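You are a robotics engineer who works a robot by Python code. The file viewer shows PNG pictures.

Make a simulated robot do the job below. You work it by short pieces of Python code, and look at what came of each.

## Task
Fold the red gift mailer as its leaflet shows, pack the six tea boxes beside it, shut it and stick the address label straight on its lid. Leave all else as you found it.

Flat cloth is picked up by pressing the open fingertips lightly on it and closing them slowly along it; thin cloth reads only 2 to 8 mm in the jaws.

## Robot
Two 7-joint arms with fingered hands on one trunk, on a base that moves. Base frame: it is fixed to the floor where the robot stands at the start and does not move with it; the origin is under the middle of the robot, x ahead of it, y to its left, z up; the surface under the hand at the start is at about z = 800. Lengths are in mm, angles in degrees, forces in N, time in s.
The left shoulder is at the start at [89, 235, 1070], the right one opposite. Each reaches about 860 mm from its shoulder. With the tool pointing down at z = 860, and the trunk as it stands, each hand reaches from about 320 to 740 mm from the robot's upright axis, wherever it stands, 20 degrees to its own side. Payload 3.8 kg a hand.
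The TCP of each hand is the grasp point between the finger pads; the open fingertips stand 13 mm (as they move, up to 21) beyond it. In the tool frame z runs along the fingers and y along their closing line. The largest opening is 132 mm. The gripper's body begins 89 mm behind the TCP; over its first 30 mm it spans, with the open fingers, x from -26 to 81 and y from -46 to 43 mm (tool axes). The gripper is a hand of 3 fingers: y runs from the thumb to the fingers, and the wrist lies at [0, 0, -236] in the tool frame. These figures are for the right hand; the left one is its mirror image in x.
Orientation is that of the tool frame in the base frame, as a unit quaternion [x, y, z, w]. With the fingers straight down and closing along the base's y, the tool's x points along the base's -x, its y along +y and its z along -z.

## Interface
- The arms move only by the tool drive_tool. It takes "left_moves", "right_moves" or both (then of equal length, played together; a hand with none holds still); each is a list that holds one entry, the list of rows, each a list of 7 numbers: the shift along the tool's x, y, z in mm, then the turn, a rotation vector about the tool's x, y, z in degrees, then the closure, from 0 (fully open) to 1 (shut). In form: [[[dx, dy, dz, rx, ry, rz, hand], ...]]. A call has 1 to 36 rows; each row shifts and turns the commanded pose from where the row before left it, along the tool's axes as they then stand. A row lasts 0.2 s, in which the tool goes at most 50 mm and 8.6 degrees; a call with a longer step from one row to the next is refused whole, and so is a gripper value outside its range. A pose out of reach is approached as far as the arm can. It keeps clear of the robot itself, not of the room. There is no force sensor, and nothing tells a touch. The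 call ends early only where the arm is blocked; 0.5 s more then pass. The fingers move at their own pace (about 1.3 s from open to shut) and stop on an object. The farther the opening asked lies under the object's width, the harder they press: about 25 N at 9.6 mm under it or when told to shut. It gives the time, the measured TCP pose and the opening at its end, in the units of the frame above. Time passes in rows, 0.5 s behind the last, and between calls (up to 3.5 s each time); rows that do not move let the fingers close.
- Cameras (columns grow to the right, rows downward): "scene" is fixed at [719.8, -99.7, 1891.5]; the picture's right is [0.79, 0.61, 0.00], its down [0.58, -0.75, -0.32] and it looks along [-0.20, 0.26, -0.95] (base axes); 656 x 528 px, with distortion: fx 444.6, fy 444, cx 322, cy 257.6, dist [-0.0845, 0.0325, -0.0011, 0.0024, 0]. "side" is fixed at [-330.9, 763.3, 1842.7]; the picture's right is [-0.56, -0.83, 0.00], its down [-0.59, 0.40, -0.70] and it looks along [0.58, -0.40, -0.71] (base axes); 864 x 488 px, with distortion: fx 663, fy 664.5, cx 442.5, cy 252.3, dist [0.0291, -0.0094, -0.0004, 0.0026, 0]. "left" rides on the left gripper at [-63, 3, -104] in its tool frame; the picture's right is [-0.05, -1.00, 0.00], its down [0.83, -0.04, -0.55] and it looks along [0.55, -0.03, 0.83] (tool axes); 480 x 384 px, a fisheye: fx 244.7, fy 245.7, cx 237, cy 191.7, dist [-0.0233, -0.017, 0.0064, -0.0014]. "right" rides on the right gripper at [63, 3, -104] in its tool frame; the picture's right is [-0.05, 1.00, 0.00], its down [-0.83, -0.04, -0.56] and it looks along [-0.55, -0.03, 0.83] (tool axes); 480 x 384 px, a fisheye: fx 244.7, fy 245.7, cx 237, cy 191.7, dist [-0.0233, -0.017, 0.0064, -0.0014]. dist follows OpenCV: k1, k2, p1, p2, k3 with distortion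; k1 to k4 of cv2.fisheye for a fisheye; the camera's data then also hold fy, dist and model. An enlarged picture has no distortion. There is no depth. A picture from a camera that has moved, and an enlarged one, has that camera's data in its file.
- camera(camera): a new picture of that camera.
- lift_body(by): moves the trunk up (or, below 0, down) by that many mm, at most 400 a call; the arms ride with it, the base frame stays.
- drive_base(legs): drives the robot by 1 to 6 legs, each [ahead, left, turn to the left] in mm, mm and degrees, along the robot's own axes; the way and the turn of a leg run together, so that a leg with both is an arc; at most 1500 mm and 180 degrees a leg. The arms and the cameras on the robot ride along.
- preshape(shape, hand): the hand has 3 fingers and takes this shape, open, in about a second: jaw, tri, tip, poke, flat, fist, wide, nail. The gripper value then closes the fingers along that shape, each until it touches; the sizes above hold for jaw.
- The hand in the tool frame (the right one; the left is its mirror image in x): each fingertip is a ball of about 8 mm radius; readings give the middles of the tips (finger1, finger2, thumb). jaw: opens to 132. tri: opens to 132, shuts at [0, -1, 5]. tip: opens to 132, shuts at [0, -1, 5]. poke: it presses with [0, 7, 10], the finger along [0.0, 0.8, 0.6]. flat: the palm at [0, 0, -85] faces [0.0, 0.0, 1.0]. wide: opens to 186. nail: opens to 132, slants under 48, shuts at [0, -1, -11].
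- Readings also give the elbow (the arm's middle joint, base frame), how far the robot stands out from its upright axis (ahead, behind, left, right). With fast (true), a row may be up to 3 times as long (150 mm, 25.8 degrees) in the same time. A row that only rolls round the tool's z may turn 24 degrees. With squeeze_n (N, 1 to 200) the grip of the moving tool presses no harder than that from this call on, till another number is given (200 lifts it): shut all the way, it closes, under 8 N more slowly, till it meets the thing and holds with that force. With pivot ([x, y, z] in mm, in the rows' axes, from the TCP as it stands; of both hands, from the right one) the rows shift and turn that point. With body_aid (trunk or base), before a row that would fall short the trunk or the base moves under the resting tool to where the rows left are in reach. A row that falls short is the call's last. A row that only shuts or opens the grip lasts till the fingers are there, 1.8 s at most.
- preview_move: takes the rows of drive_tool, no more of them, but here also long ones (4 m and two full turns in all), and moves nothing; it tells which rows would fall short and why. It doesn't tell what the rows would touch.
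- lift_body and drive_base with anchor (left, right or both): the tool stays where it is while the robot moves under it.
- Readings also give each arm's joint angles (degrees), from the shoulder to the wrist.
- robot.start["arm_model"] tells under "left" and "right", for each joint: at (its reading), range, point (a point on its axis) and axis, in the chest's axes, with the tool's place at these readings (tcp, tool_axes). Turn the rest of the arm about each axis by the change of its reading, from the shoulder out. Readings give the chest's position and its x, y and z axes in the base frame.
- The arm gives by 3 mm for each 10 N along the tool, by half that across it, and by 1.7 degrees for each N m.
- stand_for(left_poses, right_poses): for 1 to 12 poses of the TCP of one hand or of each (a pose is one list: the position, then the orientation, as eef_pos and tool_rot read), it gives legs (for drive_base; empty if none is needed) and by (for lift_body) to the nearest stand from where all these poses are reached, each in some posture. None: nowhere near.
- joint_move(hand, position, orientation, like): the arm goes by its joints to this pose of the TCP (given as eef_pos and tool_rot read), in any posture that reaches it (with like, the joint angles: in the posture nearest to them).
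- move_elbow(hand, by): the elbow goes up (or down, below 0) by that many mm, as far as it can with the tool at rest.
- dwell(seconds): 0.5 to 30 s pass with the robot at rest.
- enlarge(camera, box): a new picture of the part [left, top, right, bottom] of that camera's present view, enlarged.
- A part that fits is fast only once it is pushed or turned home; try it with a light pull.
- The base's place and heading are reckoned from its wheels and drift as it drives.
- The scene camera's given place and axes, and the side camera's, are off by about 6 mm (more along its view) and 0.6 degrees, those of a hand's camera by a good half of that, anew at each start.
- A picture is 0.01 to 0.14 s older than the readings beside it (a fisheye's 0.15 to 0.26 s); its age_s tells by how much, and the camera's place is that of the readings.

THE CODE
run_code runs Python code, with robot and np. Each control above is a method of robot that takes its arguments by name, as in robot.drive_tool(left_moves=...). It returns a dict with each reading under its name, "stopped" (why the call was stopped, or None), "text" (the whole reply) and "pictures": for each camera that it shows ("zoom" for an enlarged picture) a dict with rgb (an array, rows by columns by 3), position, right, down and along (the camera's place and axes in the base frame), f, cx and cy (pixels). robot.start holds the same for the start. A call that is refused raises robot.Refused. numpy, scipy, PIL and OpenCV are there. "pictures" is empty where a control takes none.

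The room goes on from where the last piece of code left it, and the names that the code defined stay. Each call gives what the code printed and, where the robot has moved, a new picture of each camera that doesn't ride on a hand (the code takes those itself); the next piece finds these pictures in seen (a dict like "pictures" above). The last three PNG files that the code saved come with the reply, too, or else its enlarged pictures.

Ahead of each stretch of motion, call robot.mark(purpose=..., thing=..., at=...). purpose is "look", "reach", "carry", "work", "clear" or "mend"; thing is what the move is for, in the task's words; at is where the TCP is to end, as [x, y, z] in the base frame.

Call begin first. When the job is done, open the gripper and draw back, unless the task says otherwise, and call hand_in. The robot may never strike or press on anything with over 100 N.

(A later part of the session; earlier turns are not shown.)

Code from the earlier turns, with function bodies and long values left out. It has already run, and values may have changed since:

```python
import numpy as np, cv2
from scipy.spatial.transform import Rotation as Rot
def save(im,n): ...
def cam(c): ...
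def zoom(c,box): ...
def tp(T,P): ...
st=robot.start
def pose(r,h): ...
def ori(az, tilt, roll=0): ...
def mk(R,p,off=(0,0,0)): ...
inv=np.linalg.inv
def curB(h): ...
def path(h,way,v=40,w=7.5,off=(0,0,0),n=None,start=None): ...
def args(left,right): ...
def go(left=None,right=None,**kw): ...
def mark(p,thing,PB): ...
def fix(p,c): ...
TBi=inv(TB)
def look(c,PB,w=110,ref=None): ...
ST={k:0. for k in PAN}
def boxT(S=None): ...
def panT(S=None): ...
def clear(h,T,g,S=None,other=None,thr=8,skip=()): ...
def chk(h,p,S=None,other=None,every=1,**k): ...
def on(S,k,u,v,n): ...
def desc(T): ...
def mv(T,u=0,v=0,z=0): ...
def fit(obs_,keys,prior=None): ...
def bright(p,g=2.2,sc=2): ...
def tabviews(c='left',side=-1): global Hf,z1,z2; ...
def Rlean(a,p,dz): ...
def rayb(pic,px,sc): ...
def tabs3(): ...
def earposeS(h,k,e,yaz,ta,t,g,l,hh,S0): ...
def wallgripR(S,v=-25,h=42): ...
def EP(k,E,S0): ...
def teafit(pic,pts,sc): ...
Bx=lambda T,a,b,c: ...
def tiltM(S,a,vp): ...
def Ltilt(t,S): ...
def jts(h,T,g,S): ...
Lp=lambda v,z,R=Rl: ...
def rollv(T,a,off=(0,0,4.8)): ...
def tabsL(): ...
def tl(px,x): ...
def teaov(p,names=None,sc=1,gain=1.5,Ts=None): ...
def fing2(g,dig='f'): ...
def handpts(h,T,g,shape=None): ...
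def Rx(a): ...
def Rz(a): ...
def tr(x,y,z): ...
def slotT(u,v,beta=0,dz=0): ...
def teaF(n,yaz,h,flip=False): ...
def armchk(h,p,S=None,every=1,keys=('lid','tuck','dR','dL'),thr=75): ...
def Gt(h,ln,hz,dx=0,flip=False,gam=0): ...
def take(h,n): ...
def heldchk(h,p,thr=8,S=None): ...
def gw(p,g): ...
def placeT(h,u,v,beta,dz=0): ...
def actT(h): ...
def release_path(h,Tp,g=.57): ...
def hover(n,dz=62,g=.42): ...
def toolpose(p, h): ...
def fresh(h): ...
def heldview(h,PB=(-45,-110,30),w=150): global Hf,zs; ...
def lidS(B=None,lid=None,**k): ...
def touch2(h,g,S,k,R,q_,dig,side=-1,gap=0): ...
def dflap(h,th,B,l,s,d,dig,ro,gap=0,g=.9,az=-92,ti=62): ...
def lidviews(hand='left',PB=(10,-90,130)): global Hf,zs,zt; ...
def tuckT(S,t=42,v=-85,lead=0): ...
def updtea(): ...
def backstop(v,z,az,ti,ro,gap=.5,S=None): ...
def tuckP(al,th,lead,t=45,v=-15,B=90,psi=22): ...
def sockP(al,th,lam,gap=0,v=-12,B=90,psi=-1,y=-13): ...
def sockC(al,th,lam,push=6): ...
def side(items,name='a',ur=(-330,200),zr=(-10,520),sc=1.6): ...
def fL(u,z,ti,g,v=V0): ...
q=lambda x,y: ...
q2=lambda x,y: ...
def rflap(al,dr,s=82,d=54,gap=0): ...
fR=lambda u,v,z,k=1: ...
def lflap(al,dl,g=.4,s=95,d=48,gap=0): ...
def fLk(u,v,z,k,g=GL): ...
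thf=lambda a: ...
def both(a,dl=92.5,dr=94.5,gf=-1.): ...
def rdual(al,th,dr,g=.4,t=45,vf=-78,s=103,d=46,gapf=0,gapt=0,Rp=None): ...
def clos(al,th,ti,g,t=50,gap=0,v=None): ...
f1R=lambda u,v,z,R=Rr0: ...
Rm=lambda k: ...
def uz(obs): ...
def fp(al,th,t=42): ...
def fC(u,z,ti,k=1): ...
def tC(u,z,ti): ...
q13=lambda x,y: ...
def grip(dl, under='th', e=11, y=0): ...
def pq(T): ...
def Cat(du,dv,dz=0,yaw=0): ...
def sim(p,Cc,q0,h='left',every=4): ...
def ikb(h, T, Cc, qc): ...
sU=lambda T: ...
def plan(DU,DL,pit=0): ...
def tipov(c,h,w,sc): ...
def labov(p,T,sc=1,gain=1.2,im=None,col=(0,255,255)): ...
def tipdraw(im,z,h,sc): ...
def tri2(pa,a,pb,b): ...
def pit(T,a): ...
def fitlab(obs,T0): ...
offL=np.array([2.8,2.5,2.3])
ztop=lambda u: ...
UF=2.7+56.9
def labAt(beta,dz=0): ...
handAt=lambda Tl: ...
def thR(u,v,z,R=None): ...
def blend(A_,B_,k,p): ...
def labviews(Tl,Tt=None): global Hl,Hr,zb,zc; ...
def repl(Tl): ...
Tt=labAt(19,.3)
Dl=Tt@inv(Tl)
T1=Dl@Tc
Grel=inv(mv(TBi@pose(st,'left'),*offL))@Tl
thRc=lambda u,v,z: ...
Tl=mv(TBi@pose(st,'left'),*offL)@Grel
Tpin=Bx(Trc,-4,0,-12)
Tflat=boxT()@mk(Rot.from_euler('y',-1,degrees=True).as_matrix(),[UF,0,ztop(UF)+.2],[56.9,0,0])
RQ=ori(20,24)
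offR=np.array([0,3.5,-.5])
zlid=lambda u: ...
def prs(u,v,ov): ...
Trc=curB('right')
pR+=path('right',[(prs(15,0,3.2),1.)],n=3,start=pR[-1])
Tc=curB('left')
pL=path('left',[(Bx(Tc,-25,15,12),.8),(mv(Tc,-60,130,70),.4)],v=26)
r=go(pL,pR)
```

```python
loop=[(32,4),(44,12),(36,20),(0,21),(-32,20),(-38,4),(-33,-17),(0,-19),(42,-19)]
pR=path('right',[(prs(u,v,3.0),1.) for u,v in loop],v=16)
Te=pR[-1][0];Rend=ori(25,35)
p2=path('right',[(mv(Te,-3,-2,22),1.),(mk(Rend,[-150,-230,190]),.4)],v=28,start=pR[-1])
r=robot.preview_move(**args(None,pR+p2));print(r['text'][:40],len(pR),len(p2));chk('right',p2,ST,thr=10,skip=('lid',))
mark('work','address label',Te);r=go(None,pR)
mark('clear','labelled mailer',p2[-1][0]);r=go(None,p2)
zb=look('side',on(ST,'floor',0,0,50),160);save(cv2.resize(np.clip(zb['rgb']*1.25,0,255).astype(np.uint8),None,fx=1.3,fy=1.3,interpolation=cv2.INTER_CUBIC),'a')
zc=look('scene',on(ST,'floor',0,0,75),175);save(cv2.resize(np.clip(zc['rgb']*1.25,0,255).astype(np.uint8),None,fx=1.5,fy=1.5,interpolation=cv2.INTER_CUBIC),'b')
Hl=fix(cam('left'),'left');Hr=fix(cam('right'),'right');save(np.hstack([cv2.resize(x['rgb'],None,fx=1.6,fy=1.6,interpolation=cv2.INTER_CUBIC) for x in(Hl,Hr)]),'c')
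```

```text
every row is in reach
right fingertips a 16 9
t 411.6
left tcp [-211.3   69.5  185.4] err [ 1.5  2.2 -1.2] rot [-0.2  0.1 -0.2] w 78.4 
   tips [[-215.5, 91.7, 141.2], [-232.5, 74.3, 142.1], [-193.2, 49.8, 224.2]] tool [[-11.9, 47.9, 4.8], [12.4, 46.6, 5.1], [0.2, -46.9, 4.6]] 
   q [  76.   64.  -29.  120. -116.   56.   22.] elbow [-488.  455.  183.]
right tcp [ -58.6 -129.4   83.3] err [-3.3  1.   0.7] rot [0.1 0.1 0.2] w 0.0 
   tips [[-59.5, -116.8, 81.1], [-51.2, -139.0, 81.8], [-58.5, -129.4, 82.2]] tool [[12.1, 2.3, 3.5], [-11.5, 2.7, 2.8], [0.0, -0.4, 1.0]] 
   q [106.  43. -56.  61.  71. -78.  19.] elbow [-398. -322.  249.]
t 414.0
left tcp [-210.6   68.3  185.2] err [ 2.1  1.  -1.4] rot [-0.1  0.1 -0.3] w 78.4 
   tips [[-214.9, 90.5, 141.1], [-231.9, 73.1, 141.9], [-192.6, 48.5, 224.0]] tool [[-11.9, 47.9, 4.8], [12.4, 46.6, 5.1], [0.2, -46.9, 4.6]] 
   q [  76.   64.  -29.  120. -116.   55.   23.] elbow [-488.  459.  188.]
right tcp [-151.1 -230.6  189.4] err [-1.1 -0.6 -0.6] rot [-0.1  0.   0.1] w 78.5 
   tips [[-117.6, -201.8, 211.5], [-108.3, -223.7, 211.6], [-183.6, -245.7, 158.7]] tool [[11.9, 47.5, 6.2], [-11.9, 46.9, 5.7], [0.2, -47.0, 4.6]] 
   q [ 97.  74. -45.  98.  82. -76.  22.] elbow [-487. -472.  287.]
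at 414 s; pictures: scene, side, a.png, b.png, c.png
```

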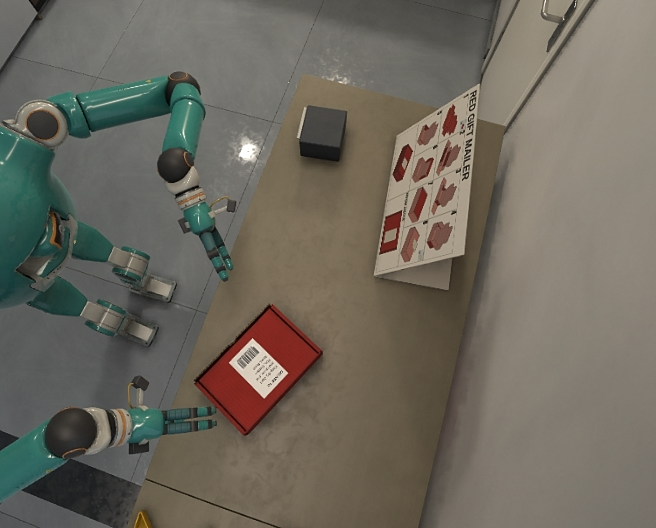

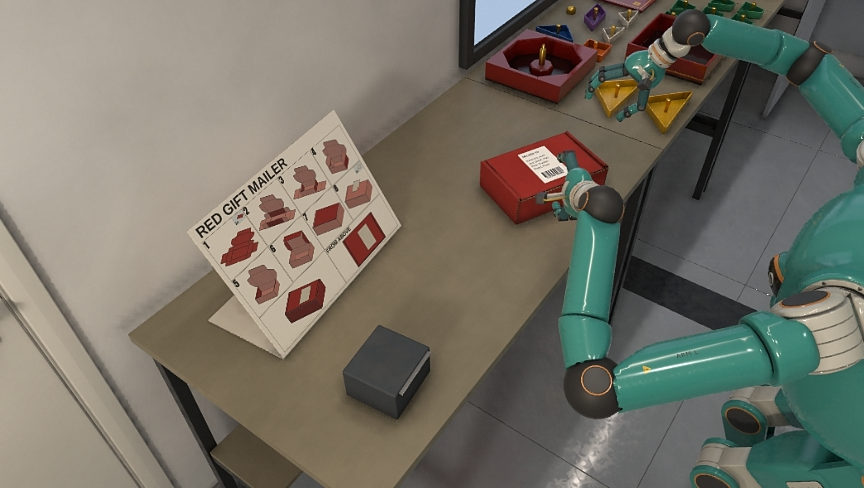

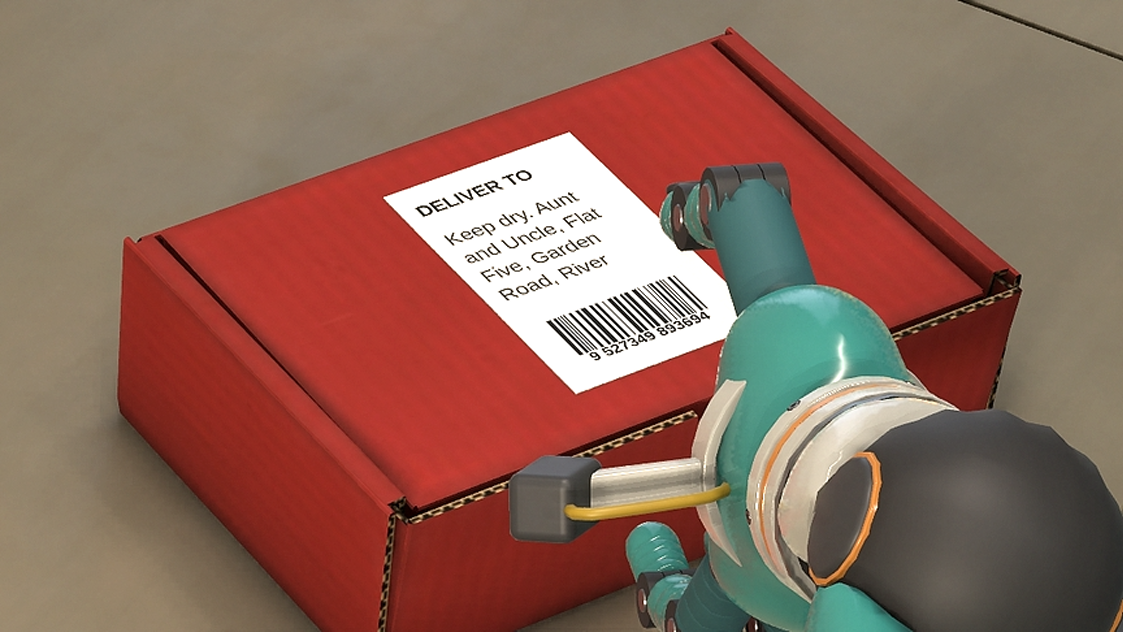

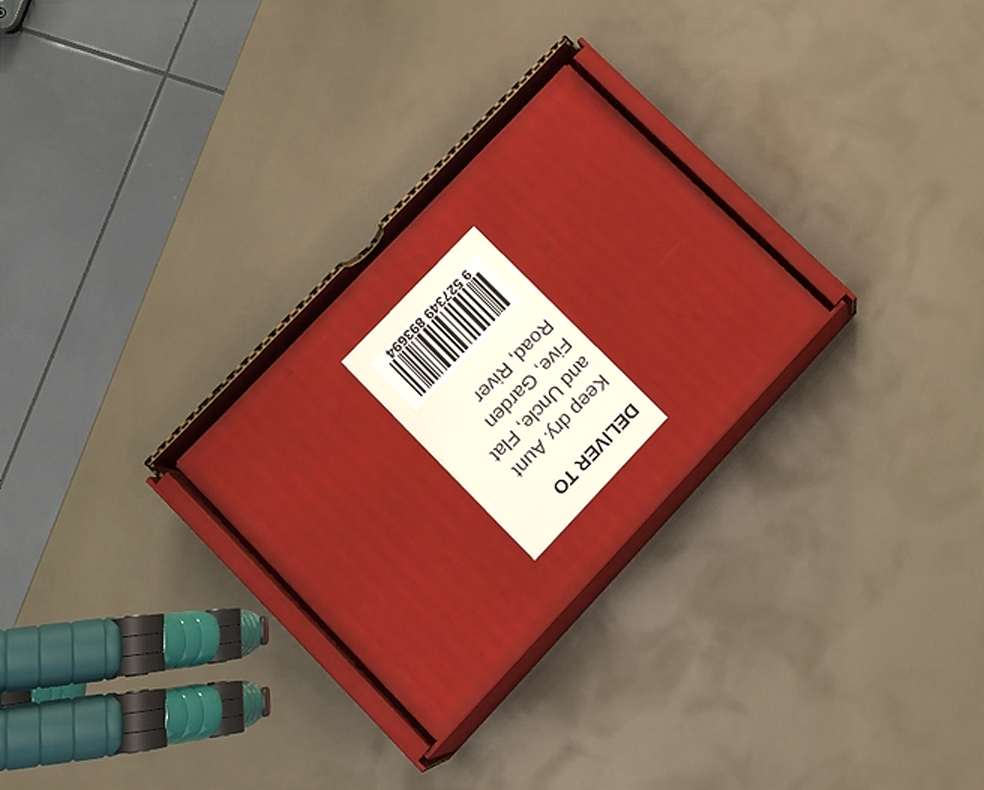

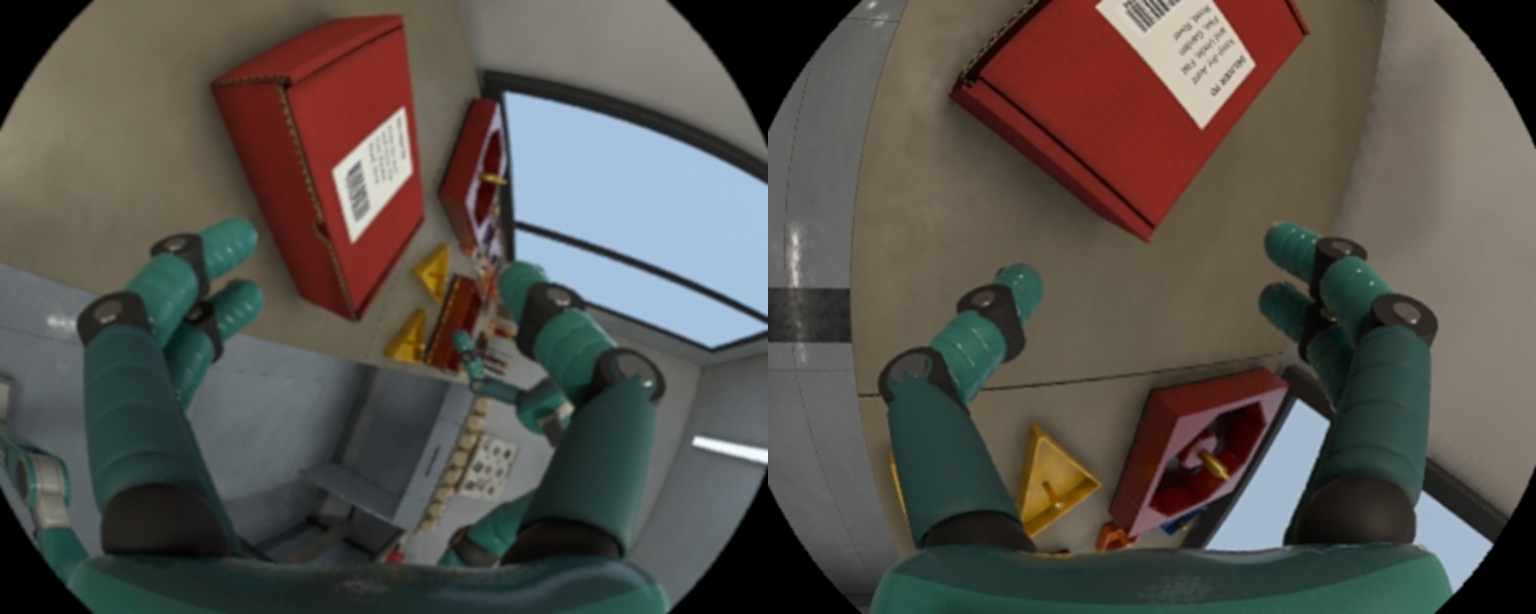

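```python
ob=[(zc,'lid',(306.6,-112.2,-2.2),q(178,466)),(zc,'lid',(306.6,112.2,-2.2),q(567,65)),(zc,'SR',(-79.8,-197,-2.2),q(147,481)),(zc,'SL',(-79.8,197,-2.2),q(583,38)),(zc,'SR',(79.8,-197,-2.2),q(420,770)),(zc,'SL',(79.8,197,-2.2),q(856,297)),
(zc,'F',(-151.7,-120.2,-2.2),q(145,463)),(zc,'F',(-151.7,120.2,-2.2),q(566,36)),(zb,'lid',(306.6,-112.2,-2.2),q13(982,292)),(zb,'lid',(306.6,112.2,-2.2),q13(415,507)),(zb,'SL',(79.8,197,-2.2),q13(125,238)),(zb,'SR',(79.8,-197,-2.2),q13(730,28)),(zb,'F',(-151.7,-120.2,-2.2),q13(1021,289))]
fit(ob,['u','v','yaw','F','lid'])
Tl=fitlab([(zb,'FL',q13(383,197)),(zb,'FR',q13(569,132)),(zb,'NL',q13(577,393)),(zc,'NL',q(474,227)),(zc,'FL',q(667,418)),(zc,'FR',q(535,559)),(zc,'NR',q(342,360))],Tflat);repl(Tl)
print('label centre on lid (s,v,n)',(tp(inv(panT()['lid']),Tl[:3,3])-[152.5,0,0]).round(1),'lid middle s=77')
P=robot.start['pictures'];n1=cam('side')['rgb'];n2=cam('scene')['rgb']
save(np.vstack([P['side']['rgb'],n1]),'a');save(np.hstack([P['scene']['rgb'],n2]),'b')
z5=zoom('side',[470,0,800,186]);s0=cv2.resize(P['side']['rgb'][0:186,470:800],(864,486),interpolation=cv2.INTER_CUBIC);save(np.vstack([s0,cv2.resize(z5['rgb'],(864,486))]),'c')
```

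```text
{'u': -82.6, 'v': -91.0, 'yaw': -24.3, 'F': 87.6, 'lid': 92.3} res [ 0.9  0.5  1.2  1.6 -1.7  0.4 -0.8 -1.2 -1.3  0.6 -0.7 -1.5  0.3  0.1 -0.6  0.4 -1.7 -1.  -1.4 -0.5 -0.4  1.5  1.4 -0.  -0.9  1.1]
d [-1.6  0.5 -1.1  0.2 -0.6 -0.2] res [-0.2 -0.  -0.3  0.1 -0.9  0.  -0.3 -0.5 -0.2 -0.3 -0.5  0.4 -0.4  0.6]
corners {'FL': [57.6, 36.9, 74.6], 'FR': [57.4, -38.9, 74.3], 'NR': [-56.4, -38.4, 71.0], 'NL': [-56.1, 37.4, 71.3]}
yaw,pitch,roll [-0.2 -1.6  0.2]
label centre on lid (s,v,n) [79.1 -0.8 -3.2] lid middle s=77
at 414 s; pictures: a.png, b.png, c.png
```

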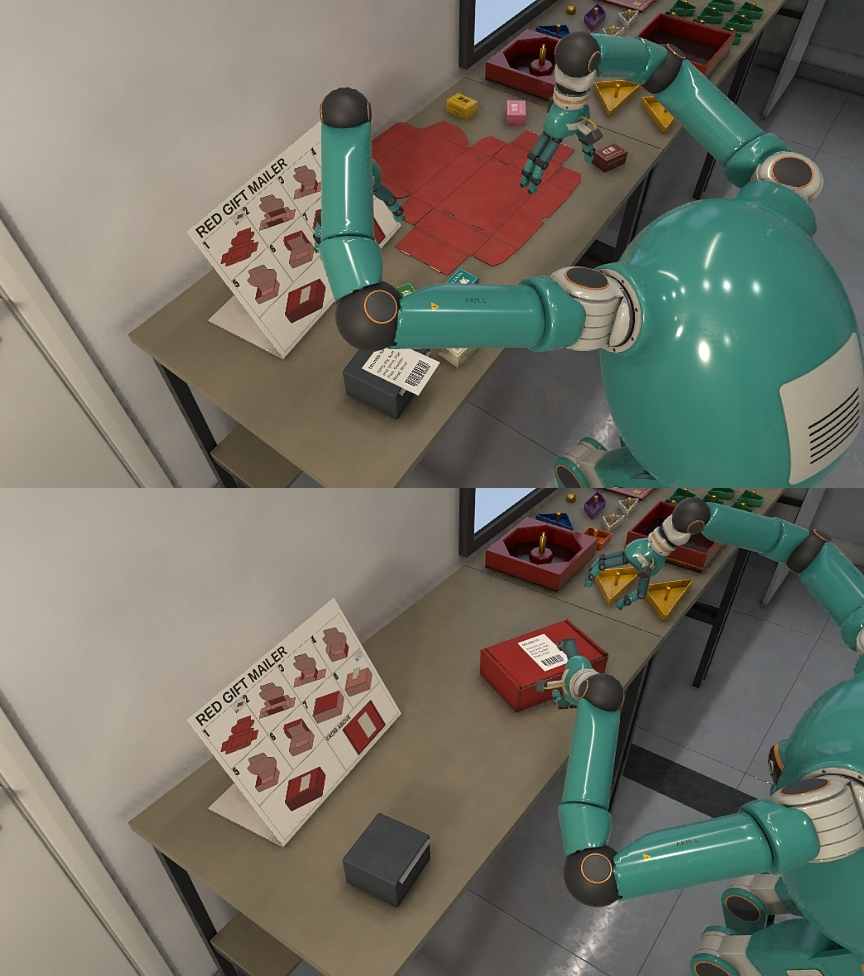

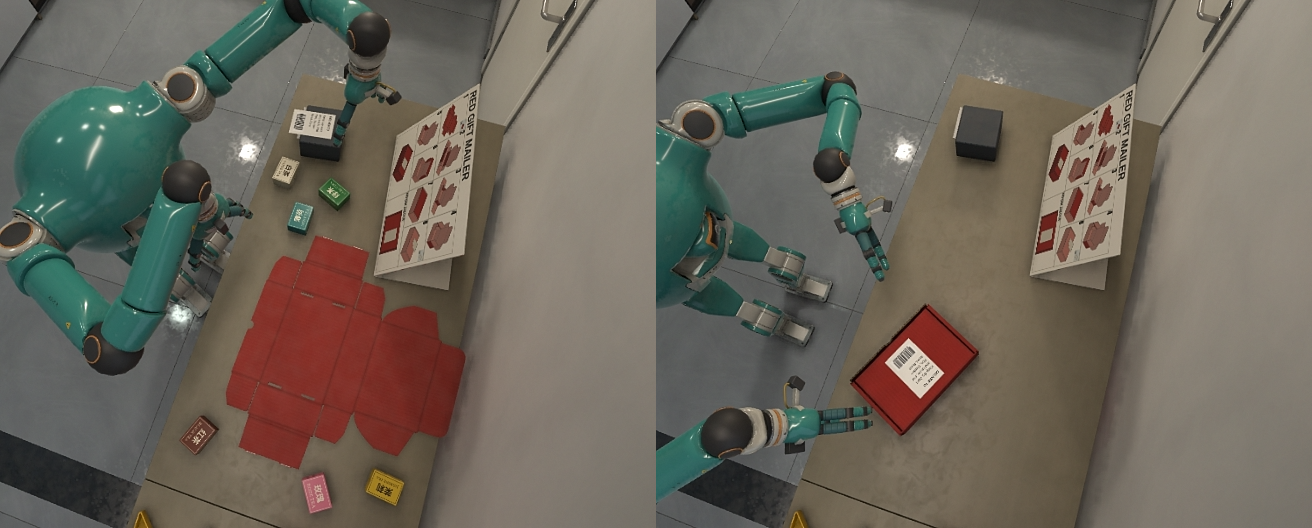

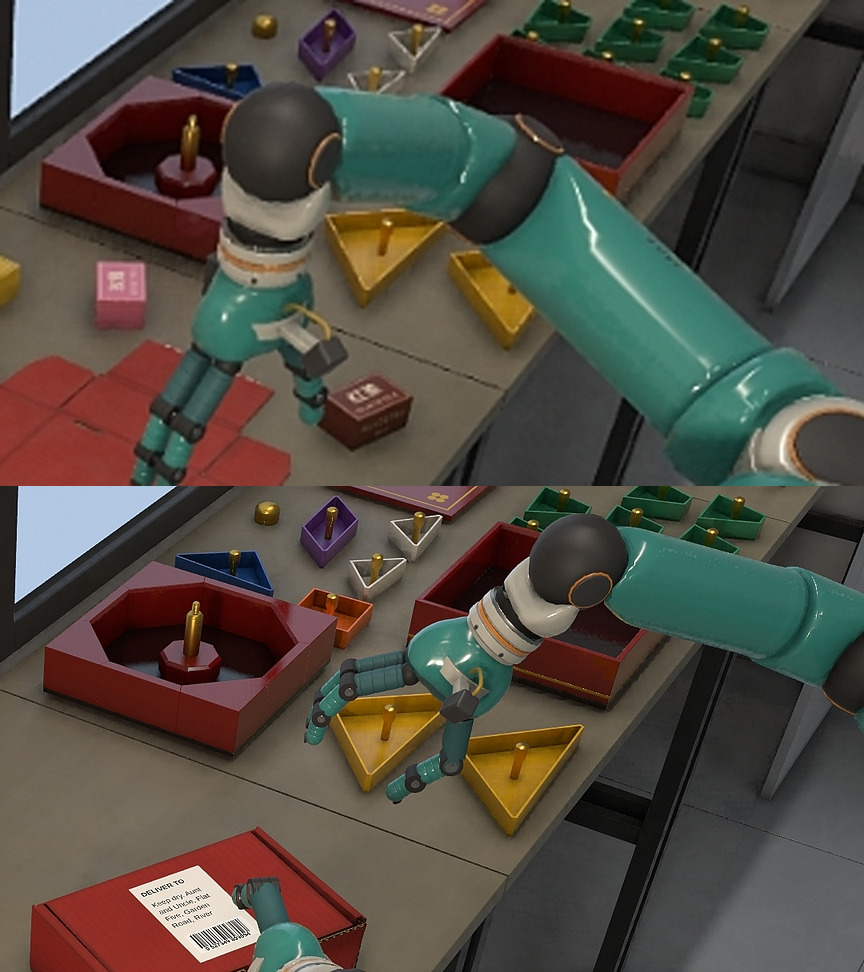

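Request:
hand_in()

```text
Handed in.
```

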